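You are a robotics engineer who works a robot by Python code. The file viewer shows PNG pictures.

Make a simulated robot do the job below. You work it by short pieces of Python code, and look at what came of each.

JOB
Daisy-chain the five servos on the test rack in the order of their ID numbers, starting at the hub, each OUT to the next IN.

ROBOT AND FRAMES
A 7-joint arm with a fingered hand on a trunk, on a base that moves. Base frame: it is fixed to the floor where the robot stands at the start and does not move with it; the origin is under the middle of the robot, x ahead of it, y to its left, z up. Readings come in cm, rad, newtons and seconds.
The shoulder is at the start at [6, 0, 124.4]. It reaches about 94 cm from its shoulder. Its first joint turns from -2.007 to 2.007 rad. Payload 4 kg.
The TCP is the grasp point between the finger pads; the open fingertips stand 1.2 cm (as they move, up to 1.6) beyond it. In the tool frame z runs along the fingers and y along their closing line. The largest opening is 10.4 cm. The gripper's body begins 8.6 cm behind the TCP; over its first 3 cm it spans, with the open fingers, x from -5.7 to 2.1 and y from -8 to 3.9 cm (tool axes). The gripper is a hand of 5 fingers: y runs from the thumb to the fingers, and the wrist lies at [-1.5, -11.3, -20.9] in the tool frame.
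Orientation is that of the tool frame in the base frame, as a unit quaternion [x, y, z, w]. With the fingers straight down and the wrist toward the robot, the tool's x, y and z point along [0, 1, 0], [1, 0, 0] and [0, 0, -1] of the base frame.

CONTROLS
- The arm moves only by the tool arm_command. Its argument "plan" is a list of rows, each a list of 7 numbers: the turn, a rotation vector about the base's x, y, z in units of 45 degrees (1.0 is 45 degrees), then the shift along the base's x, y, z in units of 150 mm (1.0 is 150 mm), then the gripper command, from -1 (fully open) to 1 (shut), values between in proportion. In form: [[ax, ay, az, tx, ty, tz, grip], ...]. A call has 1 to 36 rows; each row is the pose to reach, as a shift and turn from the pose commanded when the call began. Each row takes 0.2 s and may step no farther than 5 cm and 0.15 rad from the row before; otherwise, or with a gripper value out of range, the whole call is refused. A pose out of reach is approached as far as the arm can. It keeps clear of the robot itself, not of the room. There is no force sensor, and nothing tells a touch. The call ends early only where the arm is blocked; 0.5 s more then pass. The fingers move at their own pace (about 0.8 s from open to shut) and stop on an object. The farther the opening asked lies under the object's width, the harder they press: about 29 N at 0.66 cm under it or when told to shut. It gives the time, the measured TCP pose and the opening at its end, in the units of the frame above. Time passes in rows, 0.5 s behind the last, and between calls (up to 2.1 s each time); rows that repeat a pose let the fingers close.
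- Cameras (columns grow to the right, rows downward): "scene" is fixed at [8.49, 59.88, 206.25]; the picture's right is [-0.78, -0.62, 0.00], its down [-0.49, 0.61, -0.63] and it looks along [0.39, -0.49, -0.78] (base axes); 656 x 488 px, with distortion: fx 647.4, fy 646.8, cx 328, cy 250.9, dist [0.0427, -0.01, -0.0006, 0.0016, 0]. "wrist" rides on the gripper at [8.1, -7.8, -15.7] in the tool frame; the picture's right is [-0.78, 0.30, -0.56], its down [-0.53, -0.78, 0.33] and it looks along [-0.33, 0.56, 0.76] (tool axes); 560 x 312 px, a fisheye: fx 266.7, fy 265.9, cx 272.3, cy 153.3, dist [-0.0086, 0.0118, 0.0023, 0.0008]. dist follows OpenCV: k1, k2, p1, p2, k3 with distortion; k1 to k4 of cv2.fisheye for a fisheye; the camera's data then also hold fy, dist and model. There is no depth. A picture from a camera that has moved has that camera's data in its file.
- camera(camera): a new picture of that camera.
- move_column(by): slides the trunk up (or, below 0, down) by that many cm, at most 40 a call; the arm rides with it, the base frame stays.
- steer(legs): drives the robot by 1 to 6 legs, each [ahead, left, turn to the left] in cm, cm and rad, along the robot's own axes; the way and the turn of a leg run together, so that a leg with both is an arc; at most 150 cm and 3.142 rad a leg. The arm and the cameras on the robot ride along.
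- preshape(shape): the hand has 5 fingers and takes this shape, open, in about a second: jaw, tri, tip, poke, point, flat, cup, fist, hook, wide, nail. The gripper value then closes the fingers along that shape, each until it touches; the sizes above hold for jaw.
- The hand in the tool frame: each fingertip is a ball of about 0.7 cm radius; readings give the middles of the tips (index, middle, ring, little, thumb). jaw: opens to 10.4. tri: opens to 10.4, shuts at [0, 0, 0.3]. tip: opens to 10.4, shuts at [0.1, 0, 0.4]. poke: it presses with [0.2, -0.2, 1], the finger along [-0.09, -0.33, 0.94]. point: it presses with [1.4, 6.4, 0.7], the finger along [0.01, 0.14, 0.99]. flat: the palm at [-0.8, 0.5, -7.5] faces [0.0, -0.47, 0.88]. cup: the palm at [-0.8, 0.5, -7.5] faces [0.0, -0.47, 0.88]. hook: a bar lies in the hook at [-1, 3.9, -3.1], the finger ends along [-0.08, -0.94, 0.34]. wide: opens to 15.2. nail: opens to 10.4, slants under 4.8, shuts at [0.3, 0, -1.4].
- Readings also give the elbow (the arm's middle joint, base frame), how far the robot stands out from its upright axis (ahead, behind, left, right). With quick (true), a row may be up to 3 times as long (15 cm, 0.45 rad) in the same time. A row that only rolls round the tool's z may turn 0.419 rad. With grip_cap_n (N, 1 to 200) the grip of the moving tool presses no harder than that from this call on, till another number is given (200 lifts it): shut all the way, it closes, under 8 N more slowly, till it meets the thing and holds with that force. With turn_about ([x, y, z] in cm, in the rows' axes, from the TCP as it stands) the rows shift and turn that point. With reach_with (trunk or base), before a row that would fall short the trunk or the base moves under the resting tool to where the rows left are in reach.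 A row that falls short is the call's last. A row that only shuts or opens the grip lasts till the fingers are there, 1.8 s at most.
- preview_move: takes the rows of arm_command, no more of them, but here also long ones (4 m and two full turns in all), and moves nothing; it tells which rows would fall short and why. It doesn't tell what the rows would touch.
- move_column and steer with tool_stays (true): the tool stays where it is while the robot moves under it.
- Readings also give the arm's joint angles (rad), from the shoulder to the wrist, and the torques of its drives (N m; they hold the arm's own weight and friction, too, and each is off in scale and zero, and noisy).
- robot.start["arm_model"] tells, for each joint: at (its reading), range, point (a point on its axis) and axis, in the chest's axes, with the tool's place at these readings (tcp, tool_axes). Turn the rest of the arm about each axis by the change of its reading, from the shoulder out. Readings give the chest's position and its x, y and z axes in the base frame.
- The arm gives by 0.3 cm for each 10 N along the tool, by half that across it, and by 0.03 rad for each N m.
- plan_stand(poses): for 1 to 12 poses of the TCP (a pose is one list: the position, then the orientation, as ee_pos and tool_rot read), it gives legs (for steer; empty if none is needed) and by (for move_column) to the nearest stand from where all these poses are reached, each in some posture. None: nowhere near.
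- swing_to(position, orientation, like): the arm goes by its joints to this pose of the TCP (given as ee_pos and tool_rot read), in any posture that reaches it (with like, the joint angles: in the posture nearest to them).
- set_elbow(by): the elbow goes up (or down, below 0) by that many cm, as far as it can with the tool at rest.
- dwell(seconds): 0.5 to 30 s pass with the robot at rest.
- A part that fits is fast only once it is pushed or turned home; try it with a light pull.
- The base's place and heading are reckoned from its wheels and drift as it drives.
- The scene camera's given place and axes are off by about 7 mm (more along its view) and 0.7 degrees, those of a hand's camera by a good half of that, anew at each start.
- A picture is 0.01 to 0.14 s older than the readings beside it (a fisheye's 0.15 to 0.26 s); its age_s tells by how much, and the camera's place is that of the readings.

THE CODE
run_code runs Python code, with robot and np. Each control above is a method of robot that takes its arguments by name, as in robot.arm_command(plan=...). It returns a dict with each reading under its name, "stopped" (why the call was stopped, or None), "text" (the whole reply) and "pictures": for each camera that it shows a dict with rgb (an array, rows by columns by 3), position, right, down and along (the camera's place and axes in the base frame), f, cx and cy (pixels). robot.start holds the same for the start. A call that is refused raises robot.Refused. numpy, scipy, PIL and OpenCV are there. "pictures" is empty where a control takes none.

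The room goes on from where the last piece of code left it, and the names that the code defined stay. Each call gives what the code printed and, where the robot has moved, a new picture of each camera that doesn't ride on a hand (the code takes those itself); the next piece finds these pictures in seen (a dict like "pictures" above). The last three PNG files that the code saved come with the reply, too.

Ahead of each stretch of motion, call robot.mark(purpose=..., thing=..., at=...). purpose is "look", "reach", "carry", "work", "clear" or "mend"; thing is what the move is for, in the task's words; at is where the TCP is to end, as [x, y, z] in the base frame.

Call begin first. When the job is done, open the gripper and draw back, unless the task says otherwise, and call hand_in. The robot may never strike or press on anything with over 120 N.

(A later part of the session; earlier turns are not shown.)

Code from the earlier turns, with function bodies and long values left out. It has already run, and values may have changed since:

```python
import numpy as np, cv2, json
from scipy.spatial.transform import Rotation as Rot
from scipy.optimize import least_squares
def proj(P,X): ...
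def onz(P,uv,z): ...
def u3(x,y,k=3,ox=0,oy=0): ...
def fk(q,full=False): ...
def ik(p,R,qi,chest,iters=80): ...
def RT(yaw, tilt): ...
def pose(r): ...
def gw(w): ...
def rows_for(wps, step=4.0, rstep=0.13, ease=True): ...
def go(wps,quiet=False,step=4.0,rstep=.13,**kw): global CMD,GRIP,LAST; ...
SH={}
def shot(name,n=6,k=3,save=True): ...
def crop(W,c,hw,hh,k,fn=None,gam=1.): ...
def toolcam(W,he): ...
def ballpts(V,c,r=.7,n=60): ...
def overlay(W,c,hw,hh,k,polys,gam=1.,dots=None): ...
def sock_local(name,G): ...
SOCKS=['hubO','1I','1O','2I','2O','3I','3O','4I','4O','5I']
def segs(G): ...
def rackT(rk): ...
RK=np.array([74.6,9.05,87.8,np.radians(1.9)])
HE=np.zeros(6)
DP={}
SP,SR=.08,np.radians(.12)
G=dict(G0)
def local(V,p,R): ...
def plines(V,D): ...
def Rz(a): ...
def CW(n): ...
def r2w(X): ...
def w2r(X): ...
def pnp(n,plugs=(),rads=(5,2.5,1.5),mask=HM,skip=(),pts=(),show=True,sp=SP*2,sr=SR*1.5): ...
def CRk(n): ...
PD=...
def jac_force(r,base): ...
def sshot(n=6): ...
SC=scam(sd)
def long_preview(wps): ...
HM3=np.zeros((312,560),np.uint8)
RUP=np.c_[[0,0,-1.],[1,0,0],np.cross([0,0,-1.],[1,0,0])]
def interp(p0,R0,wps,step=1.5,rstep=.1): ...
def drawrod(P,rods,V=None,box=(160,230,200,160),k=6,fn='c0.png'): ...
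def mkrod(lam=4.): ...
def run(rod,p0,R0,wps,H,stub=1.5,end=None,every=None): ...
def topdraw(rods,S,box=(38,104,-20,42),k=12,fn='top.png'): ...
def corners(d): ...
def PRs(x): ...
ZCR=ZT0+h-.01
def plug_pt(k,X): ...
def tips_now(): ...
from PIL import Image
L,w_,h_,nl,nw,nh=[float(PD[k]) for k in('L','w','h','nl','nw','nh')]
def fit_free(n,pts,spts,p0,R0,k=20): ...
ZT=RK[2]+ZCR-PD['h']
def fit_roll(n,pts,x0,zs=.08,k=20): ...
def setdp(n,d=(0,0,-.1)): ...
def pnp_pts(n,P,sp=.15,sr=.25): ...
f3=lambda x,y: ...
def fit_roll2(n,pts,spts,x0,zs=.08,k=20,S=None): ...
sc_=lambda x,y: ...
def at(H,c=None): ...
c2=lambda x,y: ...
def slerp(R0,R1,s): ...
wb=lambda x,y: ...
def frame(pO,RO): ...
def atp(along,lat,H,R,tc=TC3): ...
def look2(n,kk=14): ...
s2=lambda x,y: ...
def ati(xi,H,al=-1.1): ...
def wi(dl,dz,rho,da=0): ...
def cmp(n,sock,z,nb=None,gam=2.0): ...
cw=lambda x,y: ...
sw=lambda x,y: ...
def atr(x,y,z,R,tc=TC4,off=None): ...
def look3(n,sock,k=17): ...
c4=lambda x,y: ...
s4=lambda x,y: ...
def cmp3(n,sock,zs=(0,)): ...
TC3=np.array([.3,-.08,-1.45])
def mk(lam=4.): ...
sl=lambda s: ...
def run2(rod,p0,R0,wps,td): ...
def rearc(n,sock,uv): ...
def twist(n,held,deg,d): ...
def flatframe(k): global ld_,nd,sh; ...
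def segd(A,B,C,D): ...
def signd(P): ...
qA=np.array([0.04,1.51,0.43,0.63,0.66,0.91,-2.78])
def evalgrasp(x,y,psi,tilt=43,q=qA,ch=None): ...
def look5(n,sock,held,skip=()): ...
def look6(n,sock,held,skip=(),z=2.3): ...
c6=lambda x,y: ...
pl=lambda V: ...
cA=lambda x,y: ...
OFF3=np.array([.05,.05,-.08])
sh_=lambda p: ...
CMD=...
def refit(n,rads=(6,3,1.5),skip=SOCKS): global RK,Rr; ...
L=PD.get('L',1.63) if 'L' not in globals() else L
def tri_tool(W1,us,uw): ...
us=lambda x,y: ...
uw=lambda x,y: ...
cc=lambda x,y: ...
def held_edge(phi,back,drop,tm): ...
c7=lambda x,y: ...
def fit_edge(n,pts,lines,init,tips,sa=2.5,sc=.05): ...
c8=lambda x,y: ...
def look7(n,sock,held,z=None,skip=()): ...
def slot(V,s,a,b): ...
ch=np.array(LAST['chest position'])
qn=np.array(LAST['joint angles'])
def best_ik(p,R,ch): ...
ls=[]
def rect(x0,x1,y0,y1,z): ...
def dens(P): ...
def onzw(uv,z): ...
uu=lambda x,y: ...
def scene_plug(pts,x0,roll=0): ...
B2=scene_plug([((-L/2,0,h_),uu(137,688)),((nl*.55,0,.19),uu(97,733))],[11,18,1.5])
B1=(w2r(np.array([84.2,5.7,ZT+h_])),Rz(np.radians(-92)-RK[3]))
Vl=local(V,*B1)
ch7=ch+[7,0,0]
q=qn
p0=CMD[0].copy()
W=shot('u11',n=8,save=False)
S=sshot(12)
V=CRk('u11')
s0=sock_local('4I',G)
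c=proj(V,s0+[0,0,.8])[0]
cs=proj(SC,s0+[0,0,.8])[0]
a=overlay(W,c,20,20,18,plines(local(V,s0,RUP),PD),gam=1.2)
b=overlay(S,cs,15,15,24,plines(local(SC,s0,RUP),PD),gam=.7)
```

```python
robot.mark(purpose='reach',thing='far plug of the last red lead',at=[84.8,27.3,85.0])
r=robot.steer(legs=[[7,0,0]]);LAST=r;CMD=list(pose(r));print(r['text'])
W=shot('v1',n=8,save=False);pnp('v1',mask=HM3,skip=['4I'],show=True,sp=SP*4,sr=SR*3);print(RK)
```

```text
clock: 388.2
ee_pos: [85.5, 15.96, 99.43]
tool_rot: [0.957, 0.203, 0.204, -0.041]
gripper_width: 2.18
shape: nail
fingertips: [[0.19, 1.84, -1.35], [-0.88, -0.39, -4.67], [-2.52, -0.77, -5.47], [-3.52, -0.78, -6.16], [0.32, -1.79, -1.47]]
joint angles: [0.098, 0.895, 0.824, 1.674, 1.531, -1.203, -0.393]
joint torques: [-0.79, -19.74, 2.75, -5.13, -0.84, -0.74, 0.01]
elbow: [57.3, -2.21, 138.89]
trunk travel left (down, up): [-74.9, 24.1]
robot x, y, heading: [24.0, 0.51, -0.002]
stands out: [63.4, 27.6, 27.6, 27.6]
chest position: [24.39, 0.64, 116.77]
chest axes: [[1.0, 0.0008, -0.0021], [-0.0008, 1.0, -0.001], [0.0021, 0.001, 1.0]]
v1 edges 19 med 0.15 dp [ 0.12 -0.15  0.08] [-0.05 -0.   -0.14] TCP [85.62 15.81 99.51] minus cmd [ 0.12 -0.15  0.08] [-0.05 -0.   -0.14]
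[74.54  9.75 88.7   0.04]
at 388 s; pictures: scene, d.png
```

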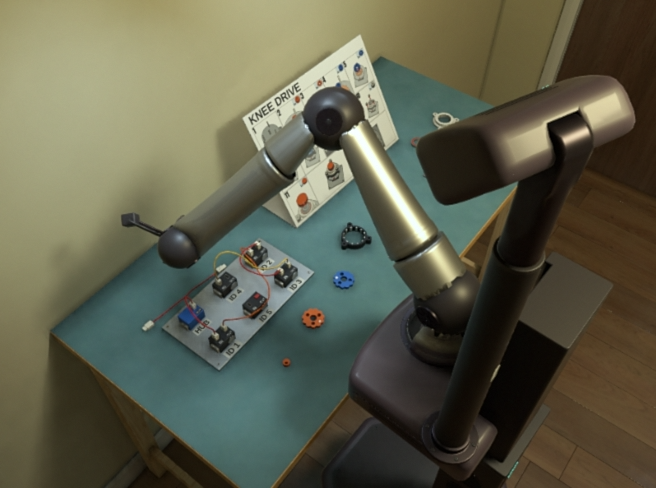

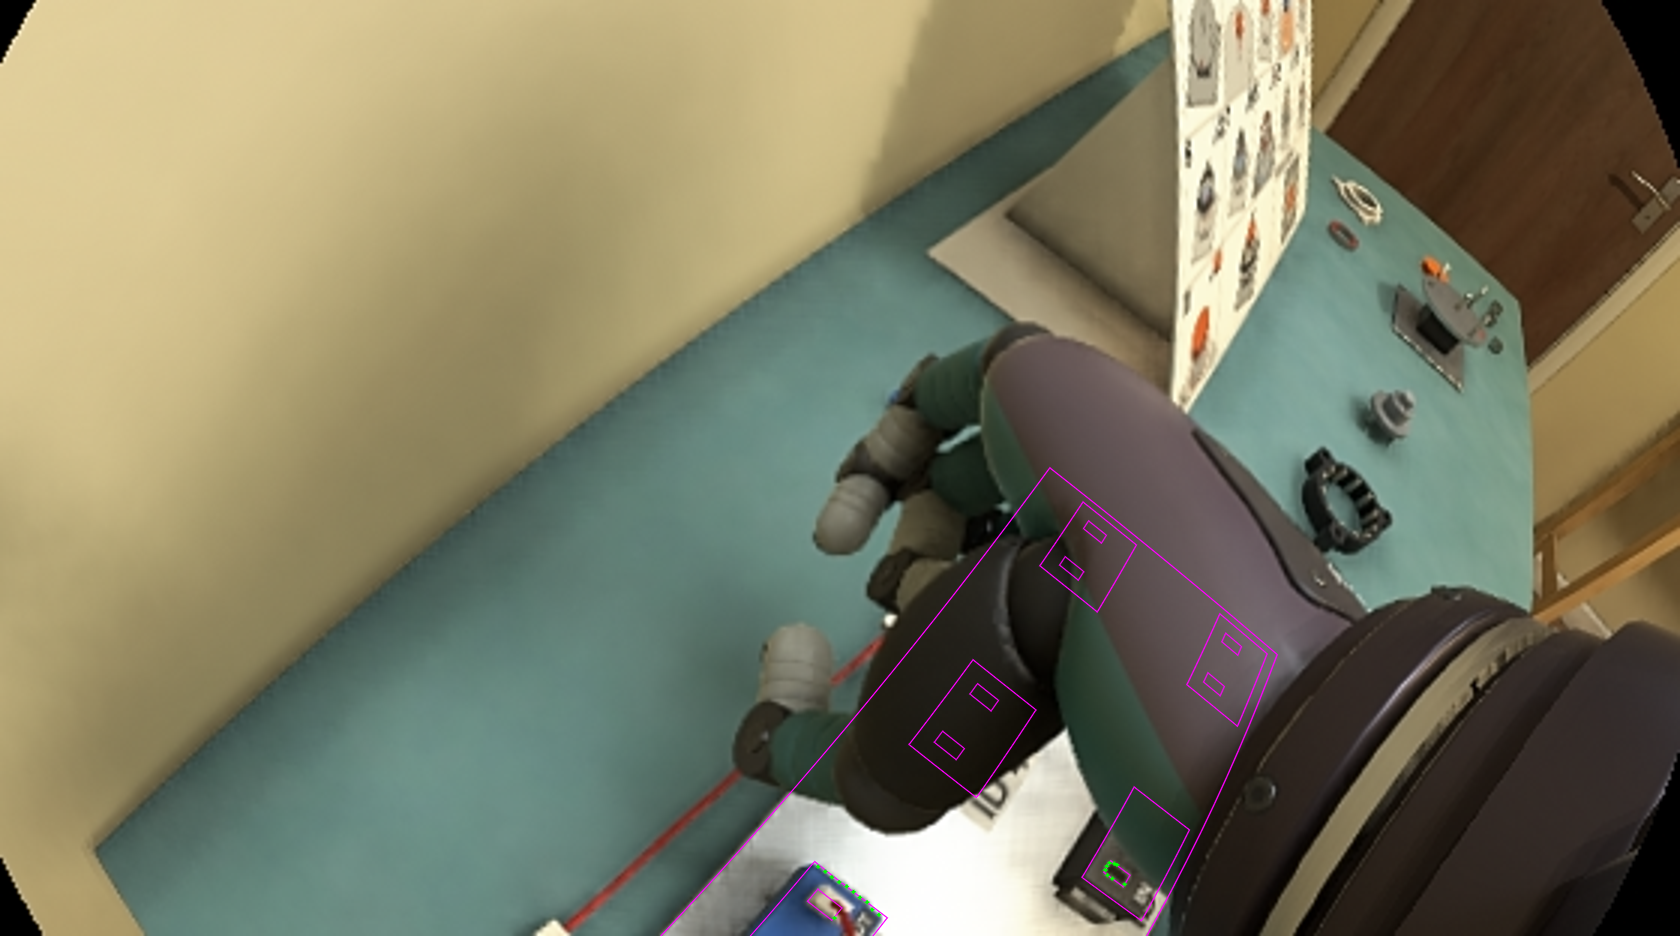

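```python
S=sshot(14);SV1=S
crop(S,(240,300),75,70,8,'c0.png',gam=.7)
ims=[]
for s in('HO' if 'HO' in SOCKS else SOCKS[0],'4I','3O'):
    s0=sock_local(s,G);cs=proj(SC,s0+[0,0,.8])[0];ims.append(overlay(S,cs,10,10,24,plines(local(SC,s0,RUP),PD),gam=.7))
Image.fromarray(np.hstack(ims)).save('c1.png');print(SOCKS)
sh,nd,ld_=frame(*B2)
Rg=RT(-3,20);ph=np.r_[(sh-.8*nd)[:2],ZT+3.2]-Rg@TC3-OFF3;print(ph)
wB=[((86,22,96),RT(-35,0),None,2.5),(ph+[0,0,2],Rg,None,2.2),(ph,Rg,None,1.)]
rows,_,_,_=rows_for(wB,rstep=.13);print(len(rows),robot.preview_move(plan=rows)['text'].split('fingertips')[0])
long_preview([(w[0],w[1]) for w in wB]+[(ph-[0,0,2.7],Rg),((92.8,26,85.2),RT(0,20)),((93,35.5,85.2),RT(0,20)),((92,33,90),RT(0,20)),((88,16,90),RT(-17,45)),((87.5,14,84.8),RT(-17,45))])
```

```text
c0.png origin 165 230 k 8
['hubO', '1I', '1O', '2I', '2O', '3I', '3O', '4I', '4O', '5I']
[84.83 26.4  87.08]
14 every row is in reach

every row is in reach
at 388 s; pictures: scene, c0.png, c1.png
```

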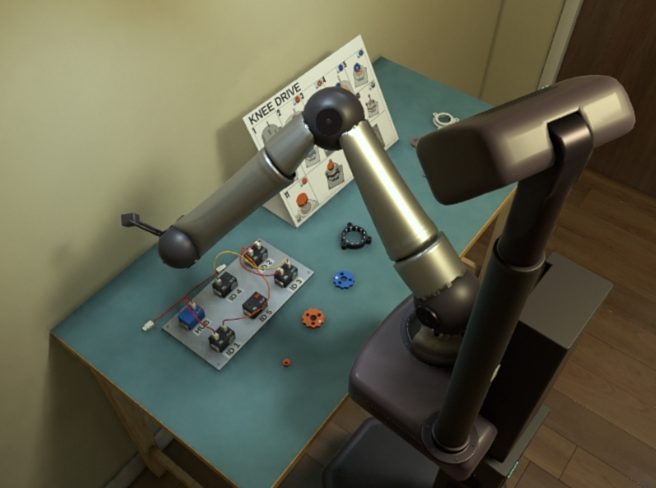

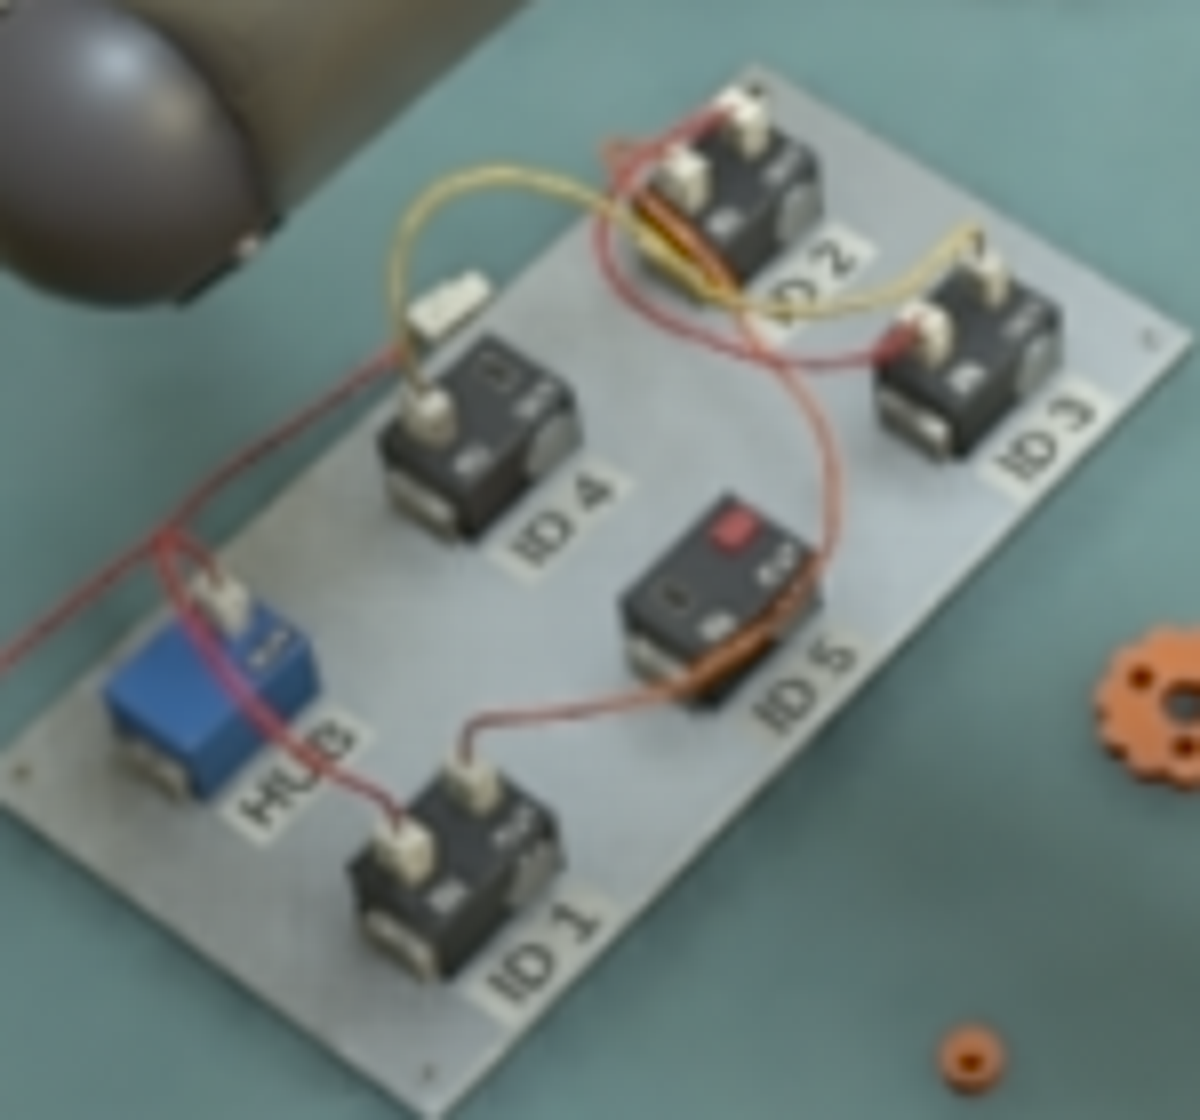

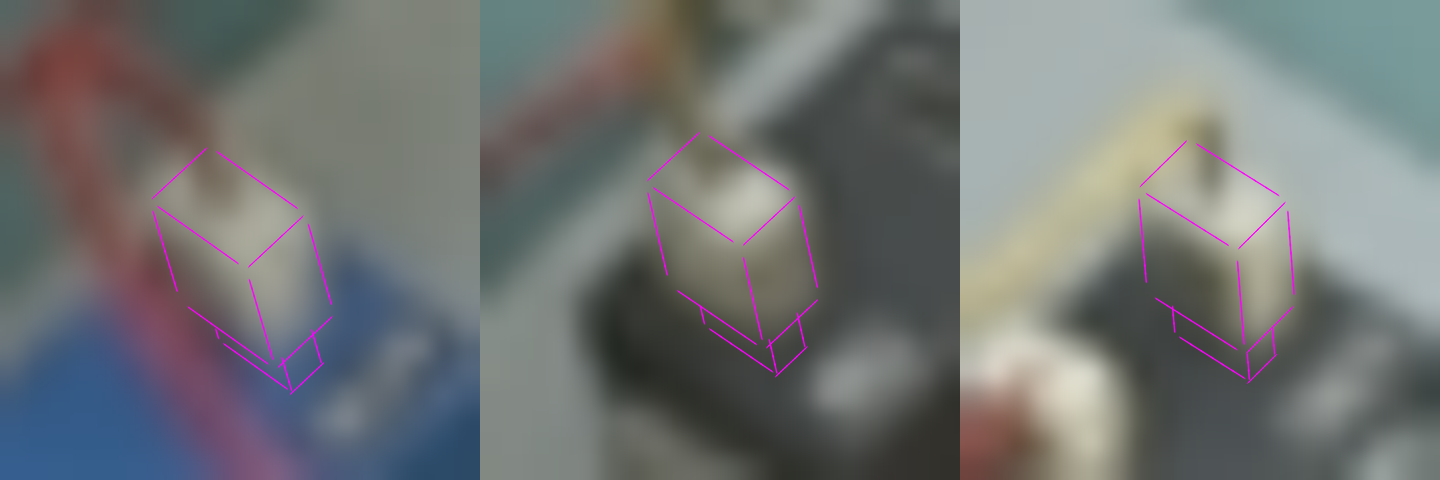

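```python
go(wB,rstep=.13)
TQ=np.array(LAST['joint torques'])
W=shot('v2',n=8,save=False);pnp('v2',mask=HM3,skip=SOCKS,show=True,sp=SP*3,sr=SR*2)
V=CRk('v2');Vl=local(V,*B2);c=proj(Vl,[-.5,0,0])[0];print(c)
a=np.array(crop(W,c,20,20,20,gam=1.3));b=overlay(W,c,20,20,20,plines(Vl,PD),gam=1.)
Image.fromarray(np.hstack([a,b])).save('c1.png')
t=W['vp']+W['tips'][[0,4]]@W['vR'].T;print(np.c_[(t-sh)@np.c_[nd,ld_],t[:,2]-ZT],t)
```

```text
t 391.5 n 14 pos [84.91 26.27 87.05] err [ 0.08 -0.13 -0.03] roterr [-0.13 -0.13 -0.1 ] w 2.18 q [-0.2   1.23  0.72  1.35  1.41 -1.13 -1.6 ] tips [0.19, 1.84, -1.35] [0.32, -1.79, -1.47] chest [24.28, 0.75, 116.86]
v2 edges 52 med 0.1 dp [ 0.03  0.08 -0.05] [-0.08 -0.06 -0.01] TCP [84.94 26.35 87.  ] minus cmd [ 0.12 -0.05 -0.08] [-0.2  -0.19 -0.11]
[238.88 196.66]
[[-1.29 -1.94  3.15]
 [-0.66  1.63  3.2 ]] [[86.81 26.89 88.21]
 [83.2  27.25 88.26]]
at 392 s; pictures: scene, d.png, c1.png
```

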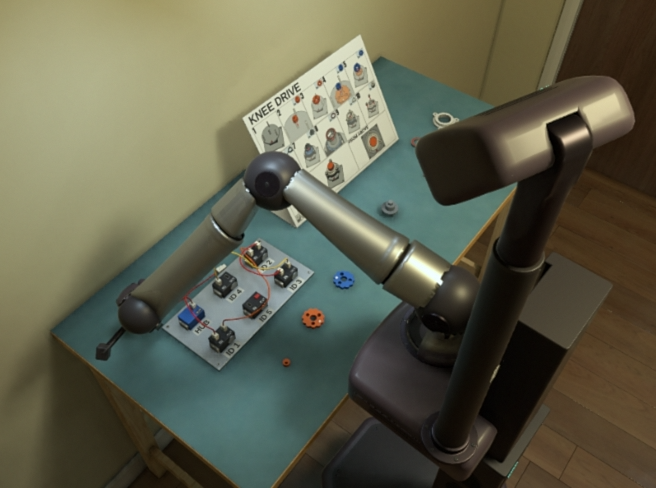

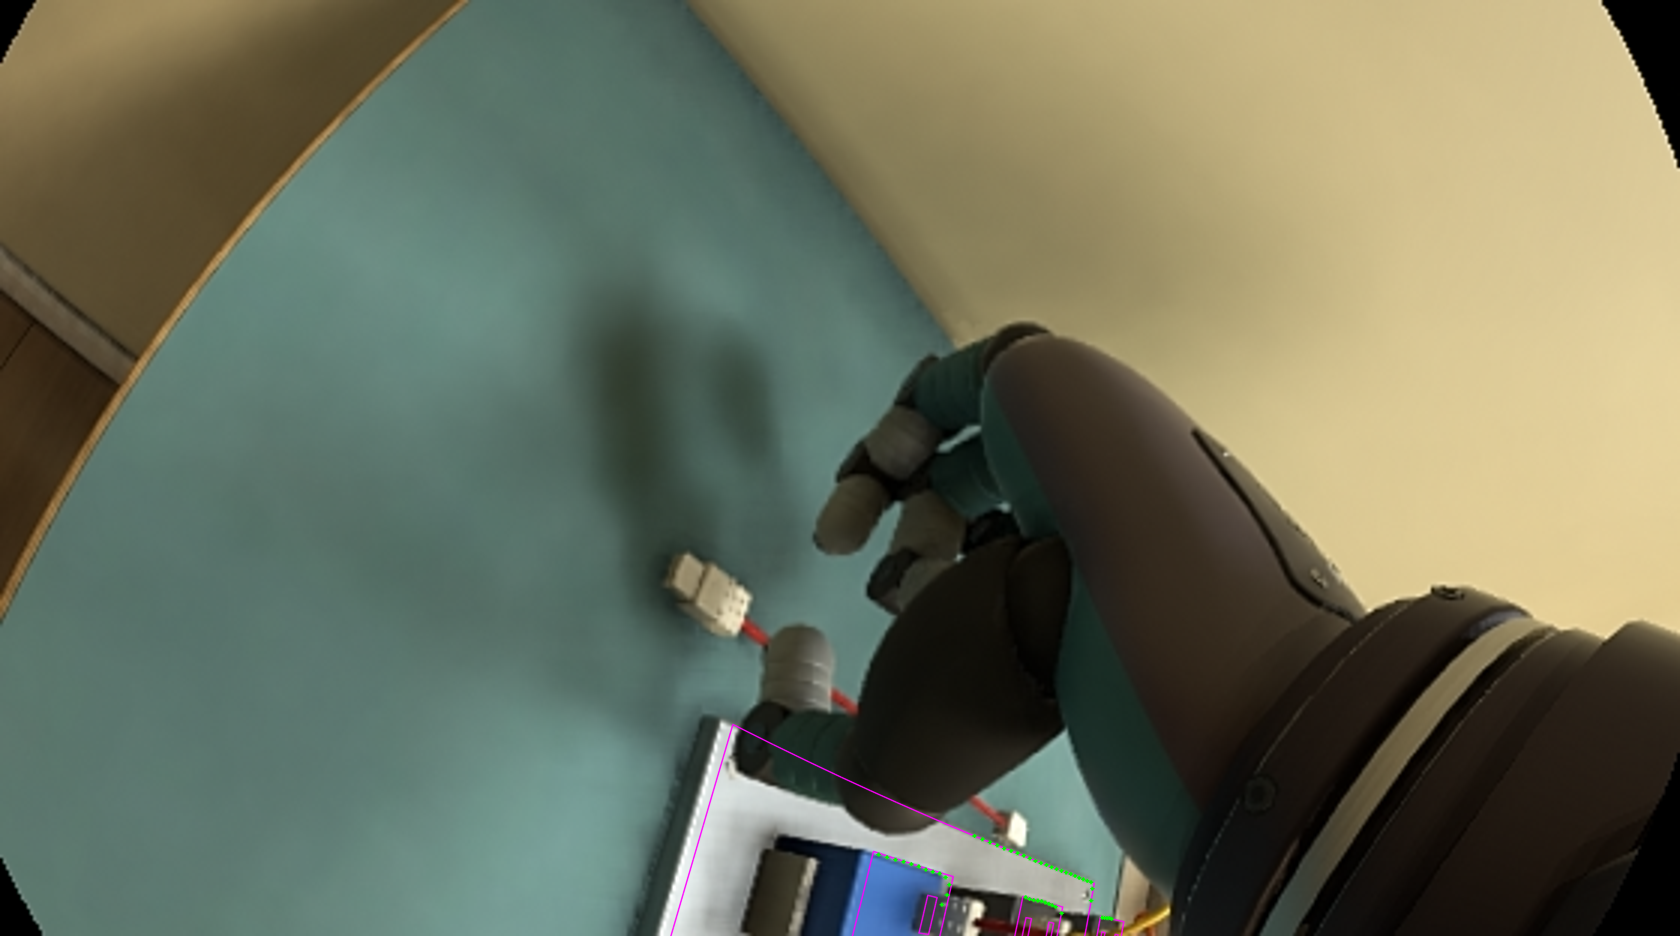

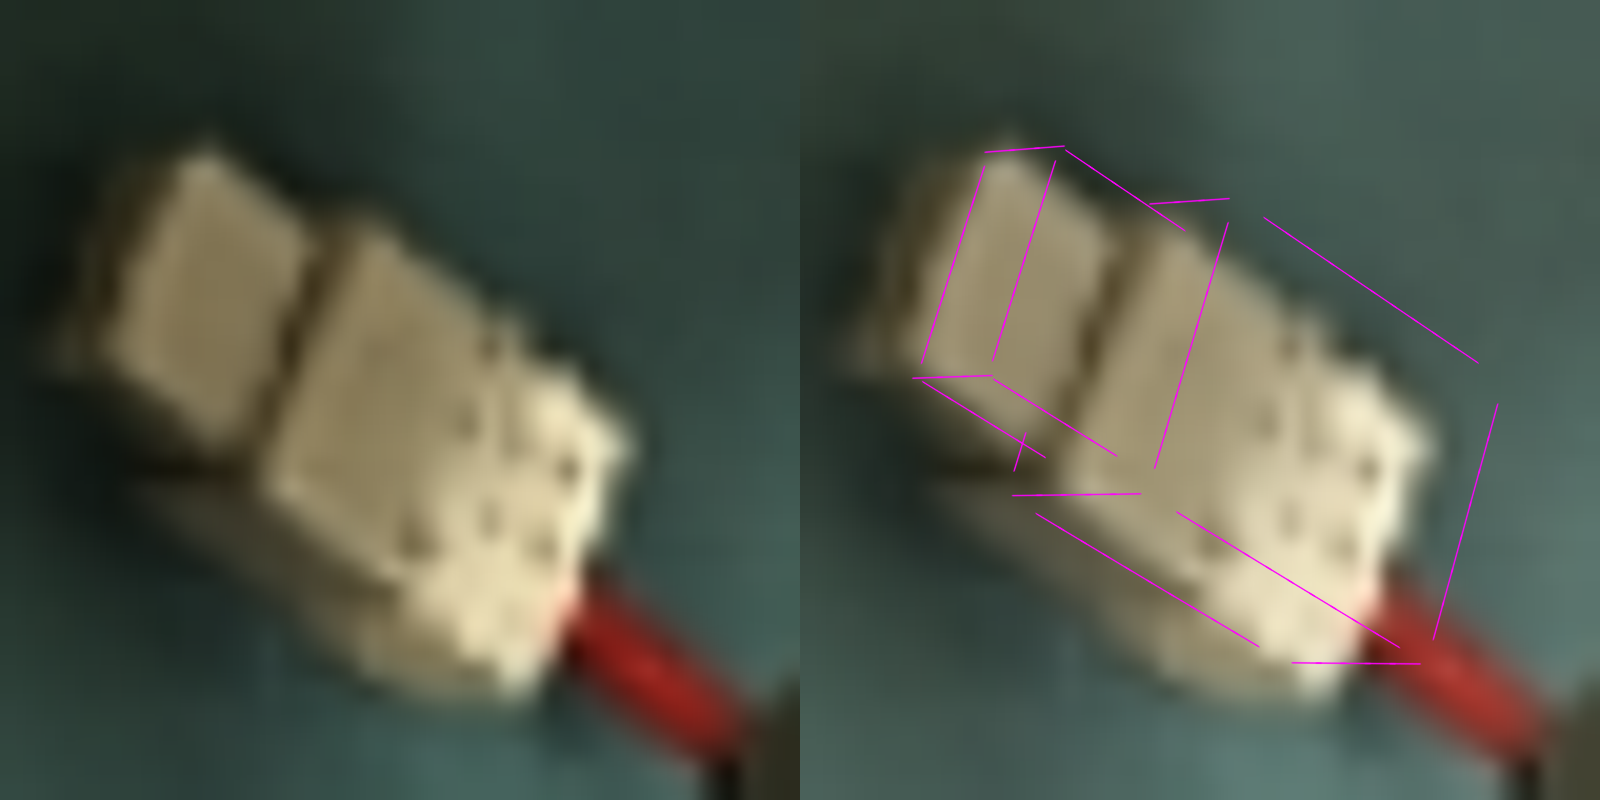

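```python
DP.pop('v2',None)
pnp('v2',mask=HM3,skip=SOCKS,show=False,pts=[(np.array([G['pb'],G['pl'],G['pz']]),u3(719,719,3,0,0))],rads=(2.5,1.5),sp=SP*3,sr=SR*2)
cc=lambda x,y:u3(x,y,20,219,177)
pts=[((nl,-.46,.19),cc(203,148)),((nl,.46,.19),cc(105,358)),((0,-w_,h_),cc(370,218)),((0,w_,h_),cc(258,492)),((-L,-w_,h_),cc(635,432)),((-L,w_,h_),cc(535,700)),((0,w_,-h_),cc(128,487))]
pO,RO=fit_roll2('v2',pts,[],[B2[0][0],B2[0][1],1.5,ZCR,0,0],zs=.05)
V=CRk('v2');ls=[(proj(V,np.linspace(a_,b_,12)),(0,255,255)) for a_,b_,t_,_,_ in segs(G)]
Image.fromarray(overlay(W,(290,265),90,47,8,ls,gam=.7)).save('c0.png')
```

```text
v2 edges 52 med 0.09 dp [ 0.03 -0.    0.01] [ 0.02 -0.01 -0.  ] TCP [84.94 26.27 87.06] minus cmd [ 0.11 -0.13 -0.02] [-0.11 -0.15 -0.11]
res [-0.3 -0.  -0.2 -0.8  0.3  0.2  0.5 -0.7  0.1  0.4  0.2 -0.2 -0.1  0.4 -0.7  0.7] world [84.6  28.21 85.43] psi 88.9510912755631 pitch roll [-0.19 -1.15]
tips in plug [-1.36 -2.29  2.79 -1.06  1.33  2.92] | along, lateral, height [-1.36 -2.23  3.2  -1.07  1.39  3.26]
at 392 s; pictures: c1.png, c0.png
```

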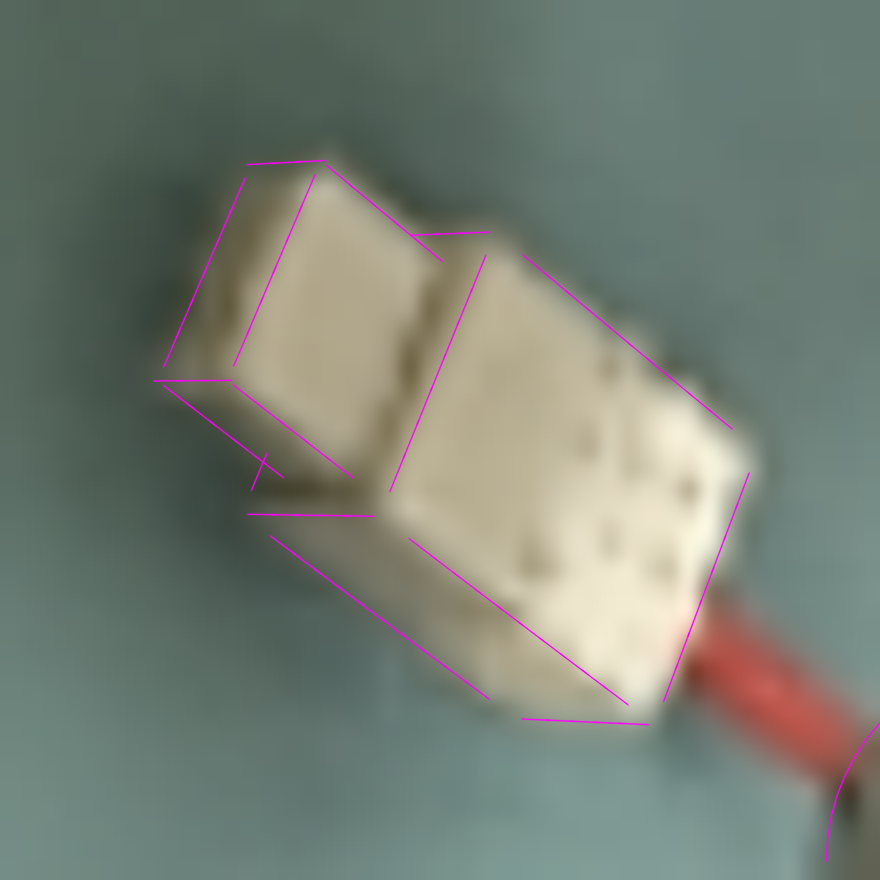

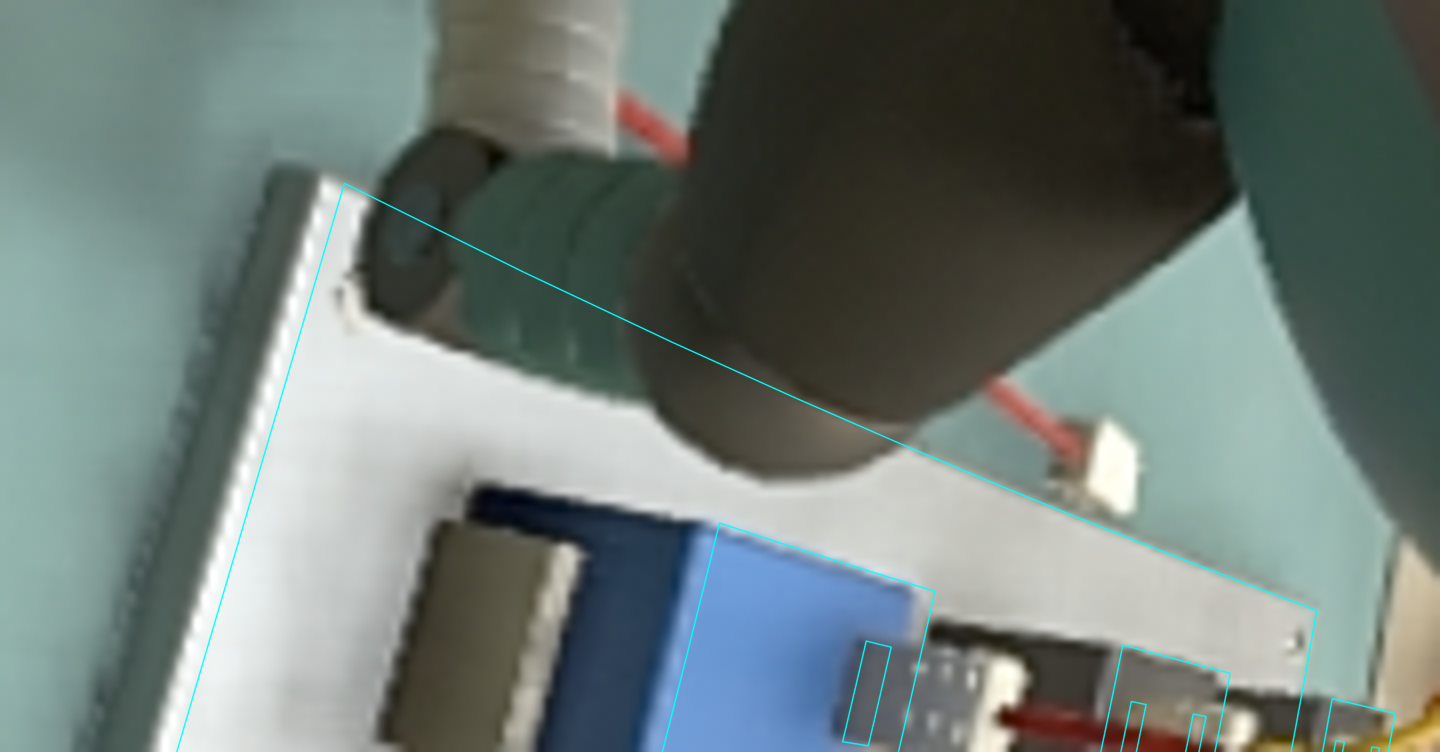

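```python
RKold=RK.copy()
RK=RKold+[0,.3,0,0];rk,dp=refit('v2',rads=(3,2,1.5));print(rk-RKold)
RK=RKold+[0,.0,0,0];rk1,dp1=refit('v1',rads=(4,2,1.5),skip=[s for s in SOCKS if s!='5I']);print(rk1-RKold)
RK=rk;DP['v2']=dp;W=SH['v2'];W['vp']=W['tp']+dp[:3];W['vR']=Rot.from_rotvec(dp[3:]).as_matrix()@W['tR'];Rr,_=rackT(RK)
V=CRk('v2');ls=[(proj(V,np.linspace(a_,b_,12)),(0,255,255)) for a_,b_,t_,_,_ in segs(G)]
Image.fromarray(overlay(W,(290,265),90,47,8,ls,gam=.7)).save('c0.png')
pO,RO=fit_roll2('v2',pts,[],[B2[0][0],B2[0][1],1.5,ZCR,0,0],zs=.05)
```

```text
edges 51 dRK [-0.03 -0.41] 0.007014157795398476 dp [ 0.    0.   -0.02] [-0.03 -0.01 -0.  ]
[-0.03 -0.11  0.    0.  ]
edges 16 dRK [-0.06  0.17] -0.004569067076937599 dp [ 0.   -0.   -0.03] [-0.  0.  0.]
[-0.06  0.17  0.   -0.  ]
res [-0.3 -0.1 -0.2 -0.8  0.3  0.2  0.5 -0.7  0.2  0.4  0.2 -0.3 -0.   0.5 -0.7  0.7] world [84.56 28.25 85.43] psi 88.99766152471078 pitch roll [-0.28 -1.11]
tips in plug [-1.38 -2.3   2.77 -1.08  1.32  2.89] | along, lateral, height [-1.39 -2.25  3.17 -1.09  1.37  3.23]
at 392 s; pictures: c0.png, c1.png
```

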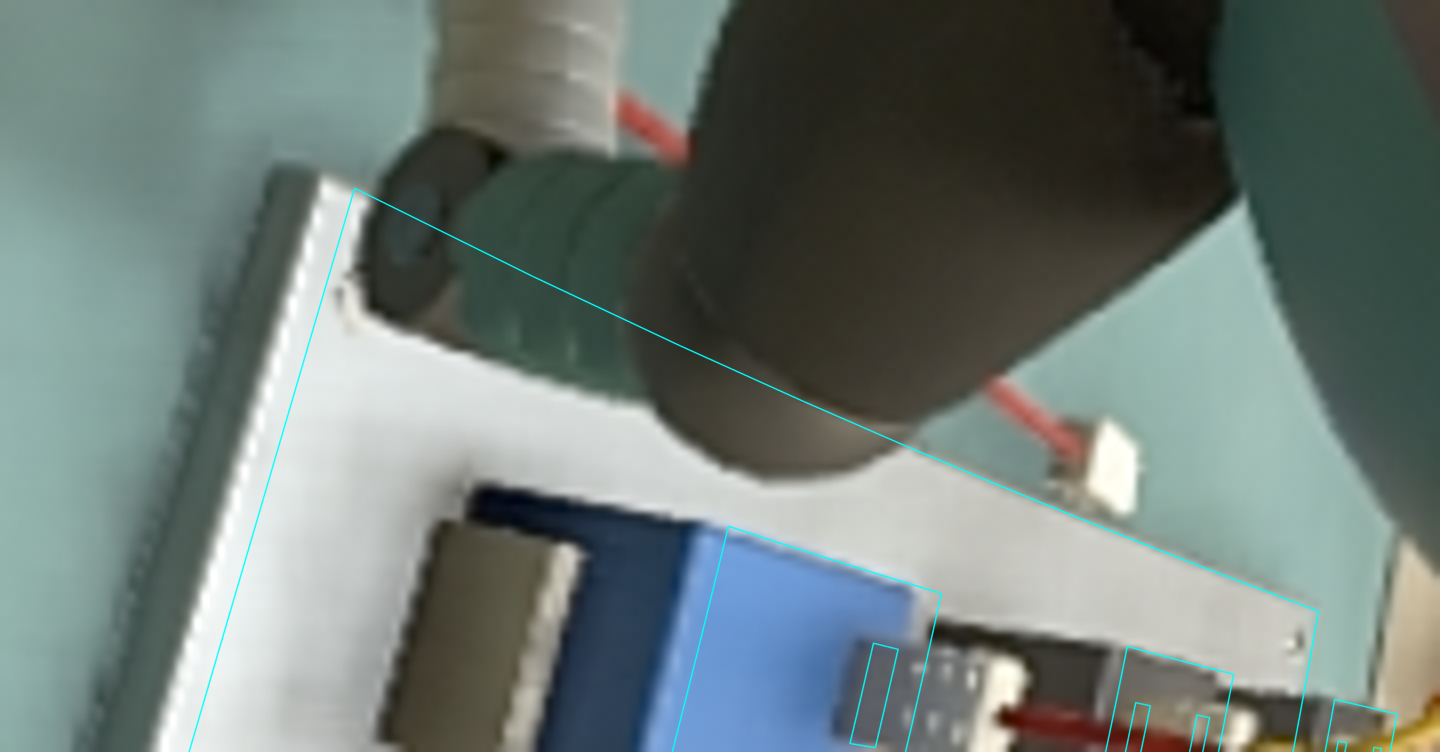

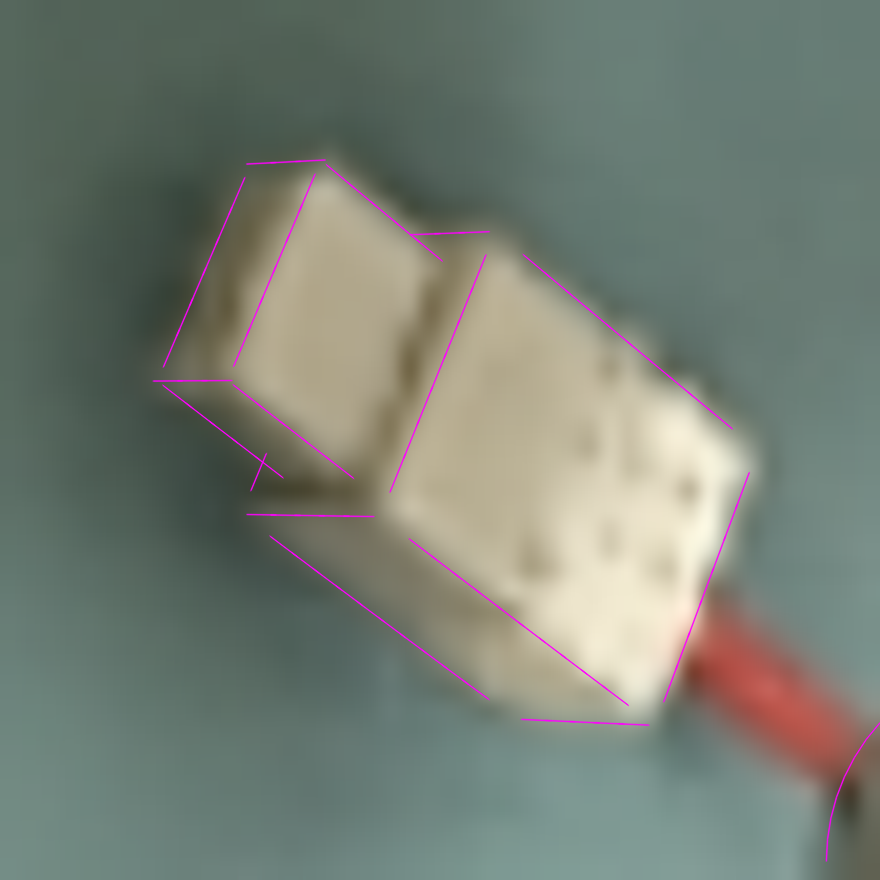

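```python
pw=r2w(pO);Rw=Rr@RO
RK=RKold+[-.08,.25,0,0];Rr,_=rackT(RK);pO,RO=w2r(pw),Rr.T@Rw
sh,nd,ld_=frame(pO,RO)
pg=CMD[0]+nd*(-.75+1.24)+ld_*(-.1+.44)+[0,0,.55-3.2]
go([(pg+[0,0,1.0],None,None,.85),(pg,None,None,.35)])
print('F',jac_force(LAST,TQ))
W=shot('v3',n=6,save=False);setdp('v3',(0,0,0))
V=CRk('v3');Vl=local(V,pO,RO);Vt=toolcam(W,HE)
Image.fromarray(overlay(W,(268,200),26,26,15,plines(Vl,PD)+[ballpts(Vt,W['tips'][i]) for i in(0,4)],gam=.8)).save('c1.png')
t=W['vp']+W['tips'][[0,4]]@W['vR'].T;print(np.c_[(t-sh)@np.c_[nd,ld_],t[:,2]-ZT])
```

```text
t 393.1 n 6 pos [84.59 26.92 84.55] err [0.1  0.02 0.12] roterr [-0.05 -0.37 -0.06] w 2.17 q [-0.23  1.27  0.7   1.32  1.39 -1.12 -1.56] tips [0.19, 1.84, -1.35] [0.32, -1.79, -1.47] chest [24.27, 0.75, 116.87]
F [1.08 0.23 1.44]
[[-0.75 -1.91  0.7 ]
 [-0.46  1.71  0.75]]
at 393 s; pictures: scene, c1.png
```

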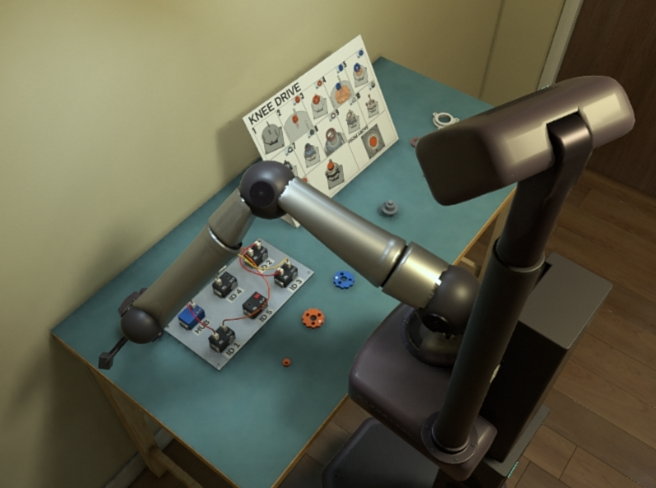

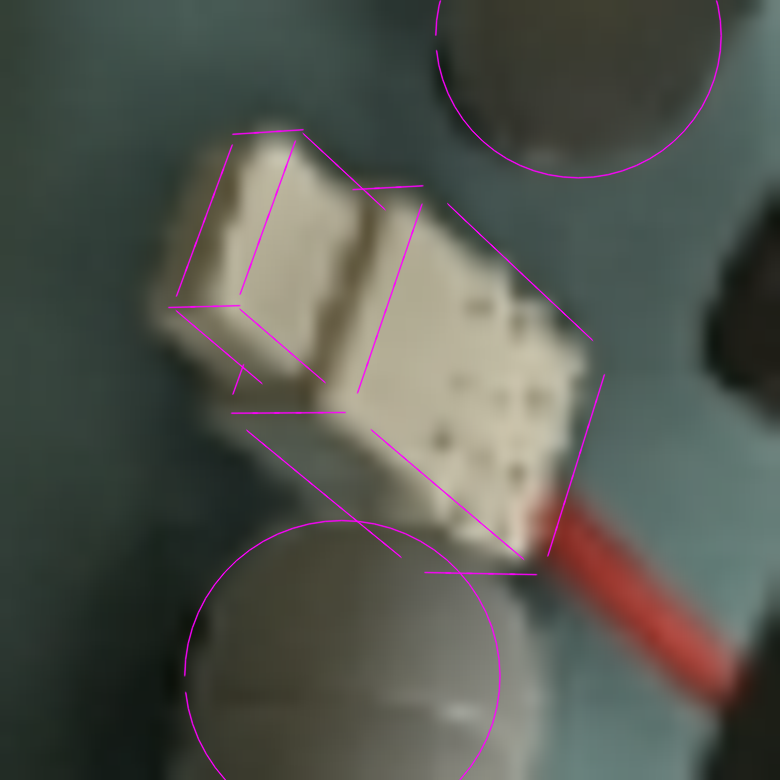

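```python
pg2=CMD[0]-nd*.12+[0,0,-.15]
go([(pg2,None,None),(None,None,1.),(None,None,1.),(None,None,1.)],grip_cap_n=6)
print('F',jac_force(LAST,TQ))
robot.mark(purpose='carry',thing='last red lead, drawn away from the rack plate',at=[93,35,85.0])
go([(pg2+[0,0,.4],None,1.),(pg2+[.2,0,1.1],None,1.)],grip_cap_n=6)
W=shot('v4',n=6,save=False);Vt=toolcam(W,HE)
Image.fromarray(overlay(W,(268,200),26,26,15,[ballpts(Vt,W['tips'][i]) for i in(0,4)],gam=.8)).save('c1.png')
```

```text
t 394.4 n 4 pos [84.57 26.73 84.37] err [ 0.08 -0.05  0.09] roterr [ 0.02 -0.46 -0.05] w 1.09 q [-0.23  1.28  0.7   1.32  1.38 -1.12 -1.56] tips [0.3, 1.14, -1.53] [0.31, -1.29, -1.54] chest [24.26, 0.74, 116.86]
F [4.67 1.65 0.7 ]
t 395.4 n 2 pos [84.67 26.73 85.37] err [-0.02 -0.05 -0.01] roterr [-0.05 -0.05 -0.12] w 0.84 q [-0.22  1.26  0.71  1.33  1.4  -1.12 -1.58] tips [0.39, 1.06, -1.42] [0.23, -1.32, -1.48] chest [24.27, 0.75, 116.86]
at 395 s; pictures: scene, c1.png
```

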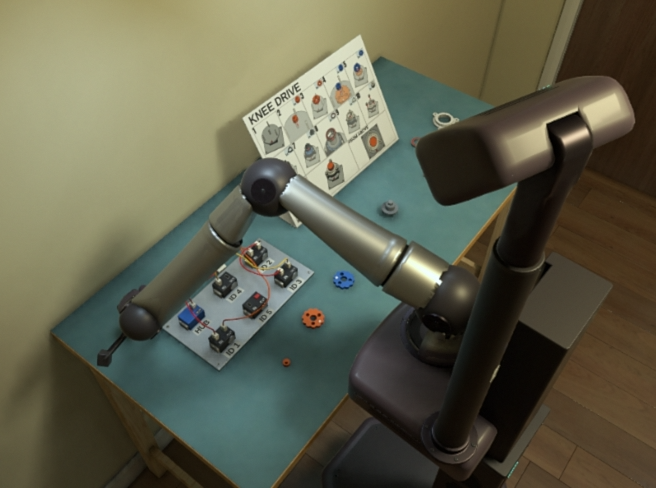

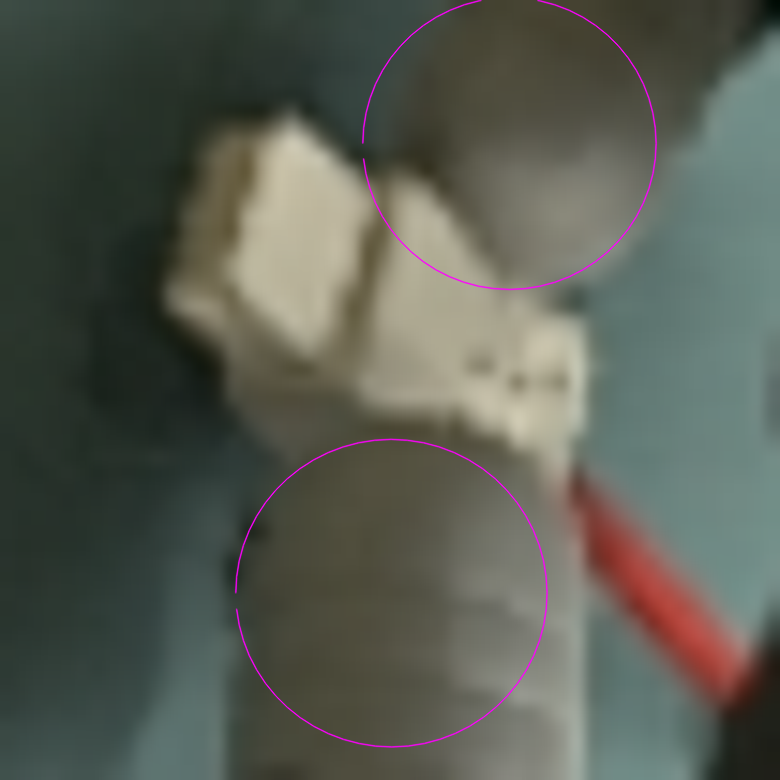

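```python
def tract(path,r0=(83.75,7.5),Lc=19.1):
    r=np.array(r0,float);P=np.vstack([np.linspace(a,b,40) for a,b in zip(path[:-1],path[1:])])
    for p in P:
        d=p-r;n=np.linalg.norm(d)
        if n>Lc: r=r+d/n*(n-Lc)
    return r,np.degrees(np.arctan2(-d[1],-d[0]))
path=np.array([(84.7,26.7),(89,26.0),(92.4,26.2),(93.2,29),(93.2,35.2)])
print(tract(path-[0,.1]))
z=CMD[0][2]
wD=[((89,26.0,z),RT(-2,20),None,1.8),((92.4,26.2,z),RT(0,20),None,1.8),((93.2,29,z),None,None,1.5),((93.2,34.6,z-.2),None,None,1.5),((93.2,35.2,z-.75),None,None,.5)]
go(wD,grip_cap_n=6)
W=shot('v5',n=6,save=False);S=sshot(10)
crop(W,(280,156),280,156,2,'w.png');crop(S,(190,280),50,45,10,'c0.png',gam=.8)
```

```text
(array([87.47, 16.88]), np.float64(-107.44981859355109))
t 398.5 n 13 pos [93.23 35.06 84.68] err [ 0.03 -0.14  0.05] roterr [-0.12  0.05 -0.17] w 0.84 q [-0.44  1.52  0.76  0.64  1.5  -1.12 -2.01] tips [0.39, 1.06, -1.42] [0.23, -1.32, -1.48] chest [24.3, 0.8, 116.86]
w.png origin 0 0 k 2
c0.png origin 140 235 k 10
at 398 s; pictures: scene, w.png, c0.png
```

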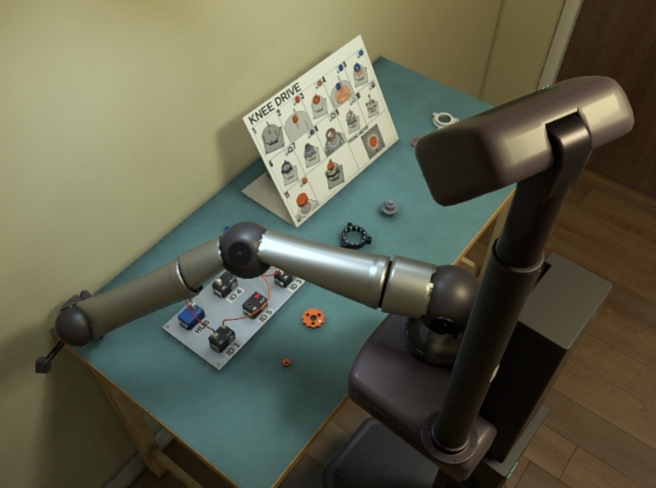

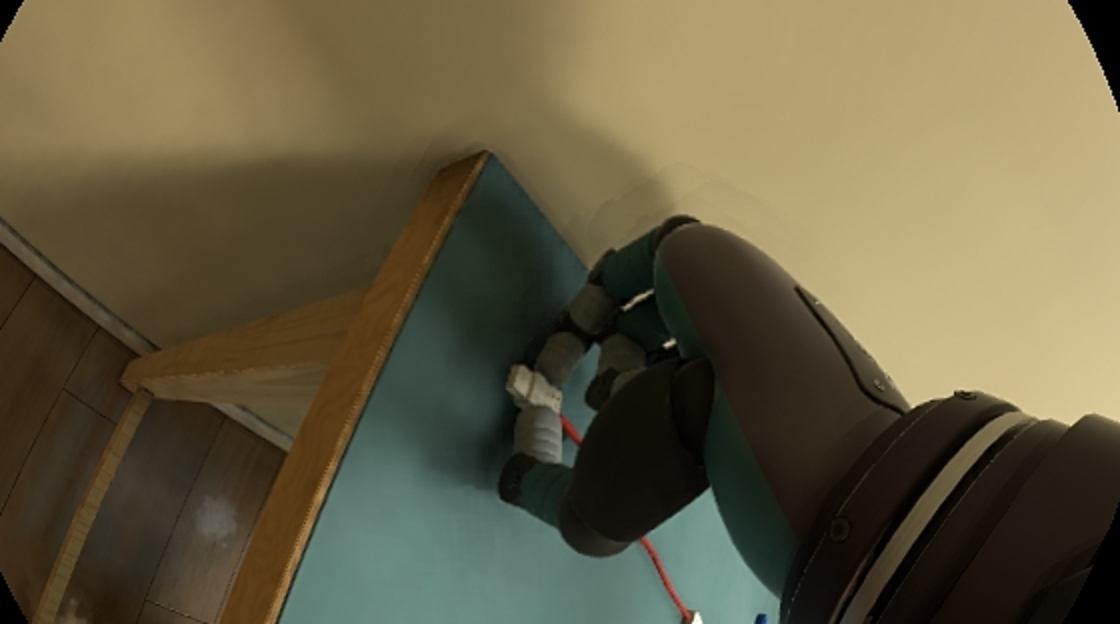

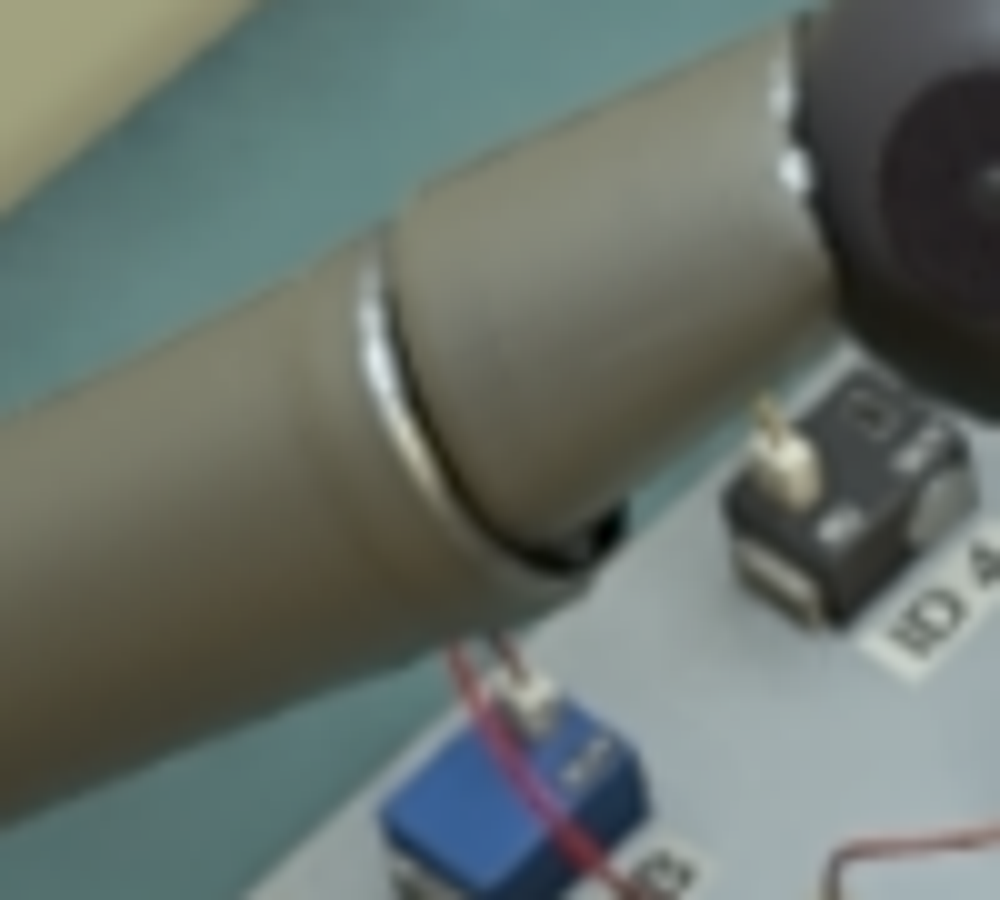

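```python
setdp('v5',(0,0,0));crop(W,(335,290),30,22,14,'c0.png',gam=.9)
C5=CW('v5')
for uv in([u3(688,617,2,0,0)],[u3(660,570,2,0,0)],[u3(645,541,2,0,0)],[u3(575,438,2,0,0)]): print(onz(C5,np.array(uv),ZT+.37),onz(C5,np.array(uv),ZT+.15))
print(onz(C5,np.array([u3(488,152,2,0,0)]),ZT))
```

```text
c0.png origin 305 268 k 14
[[88.67 16.56 85.43]] [[88.74 15.97 85.21]]
[[90.35 22.29 85.43]] [[90.44 21.8  85.21]]
[[91.23 24.84 85.43]] [[91.34 24.4  85.21]]
[[93.02 32.78 85.43]] [[93.16 32.49 85.21]]
[[99.68 42.04 85.06]]
at 398 s; pictures: c0.png
```

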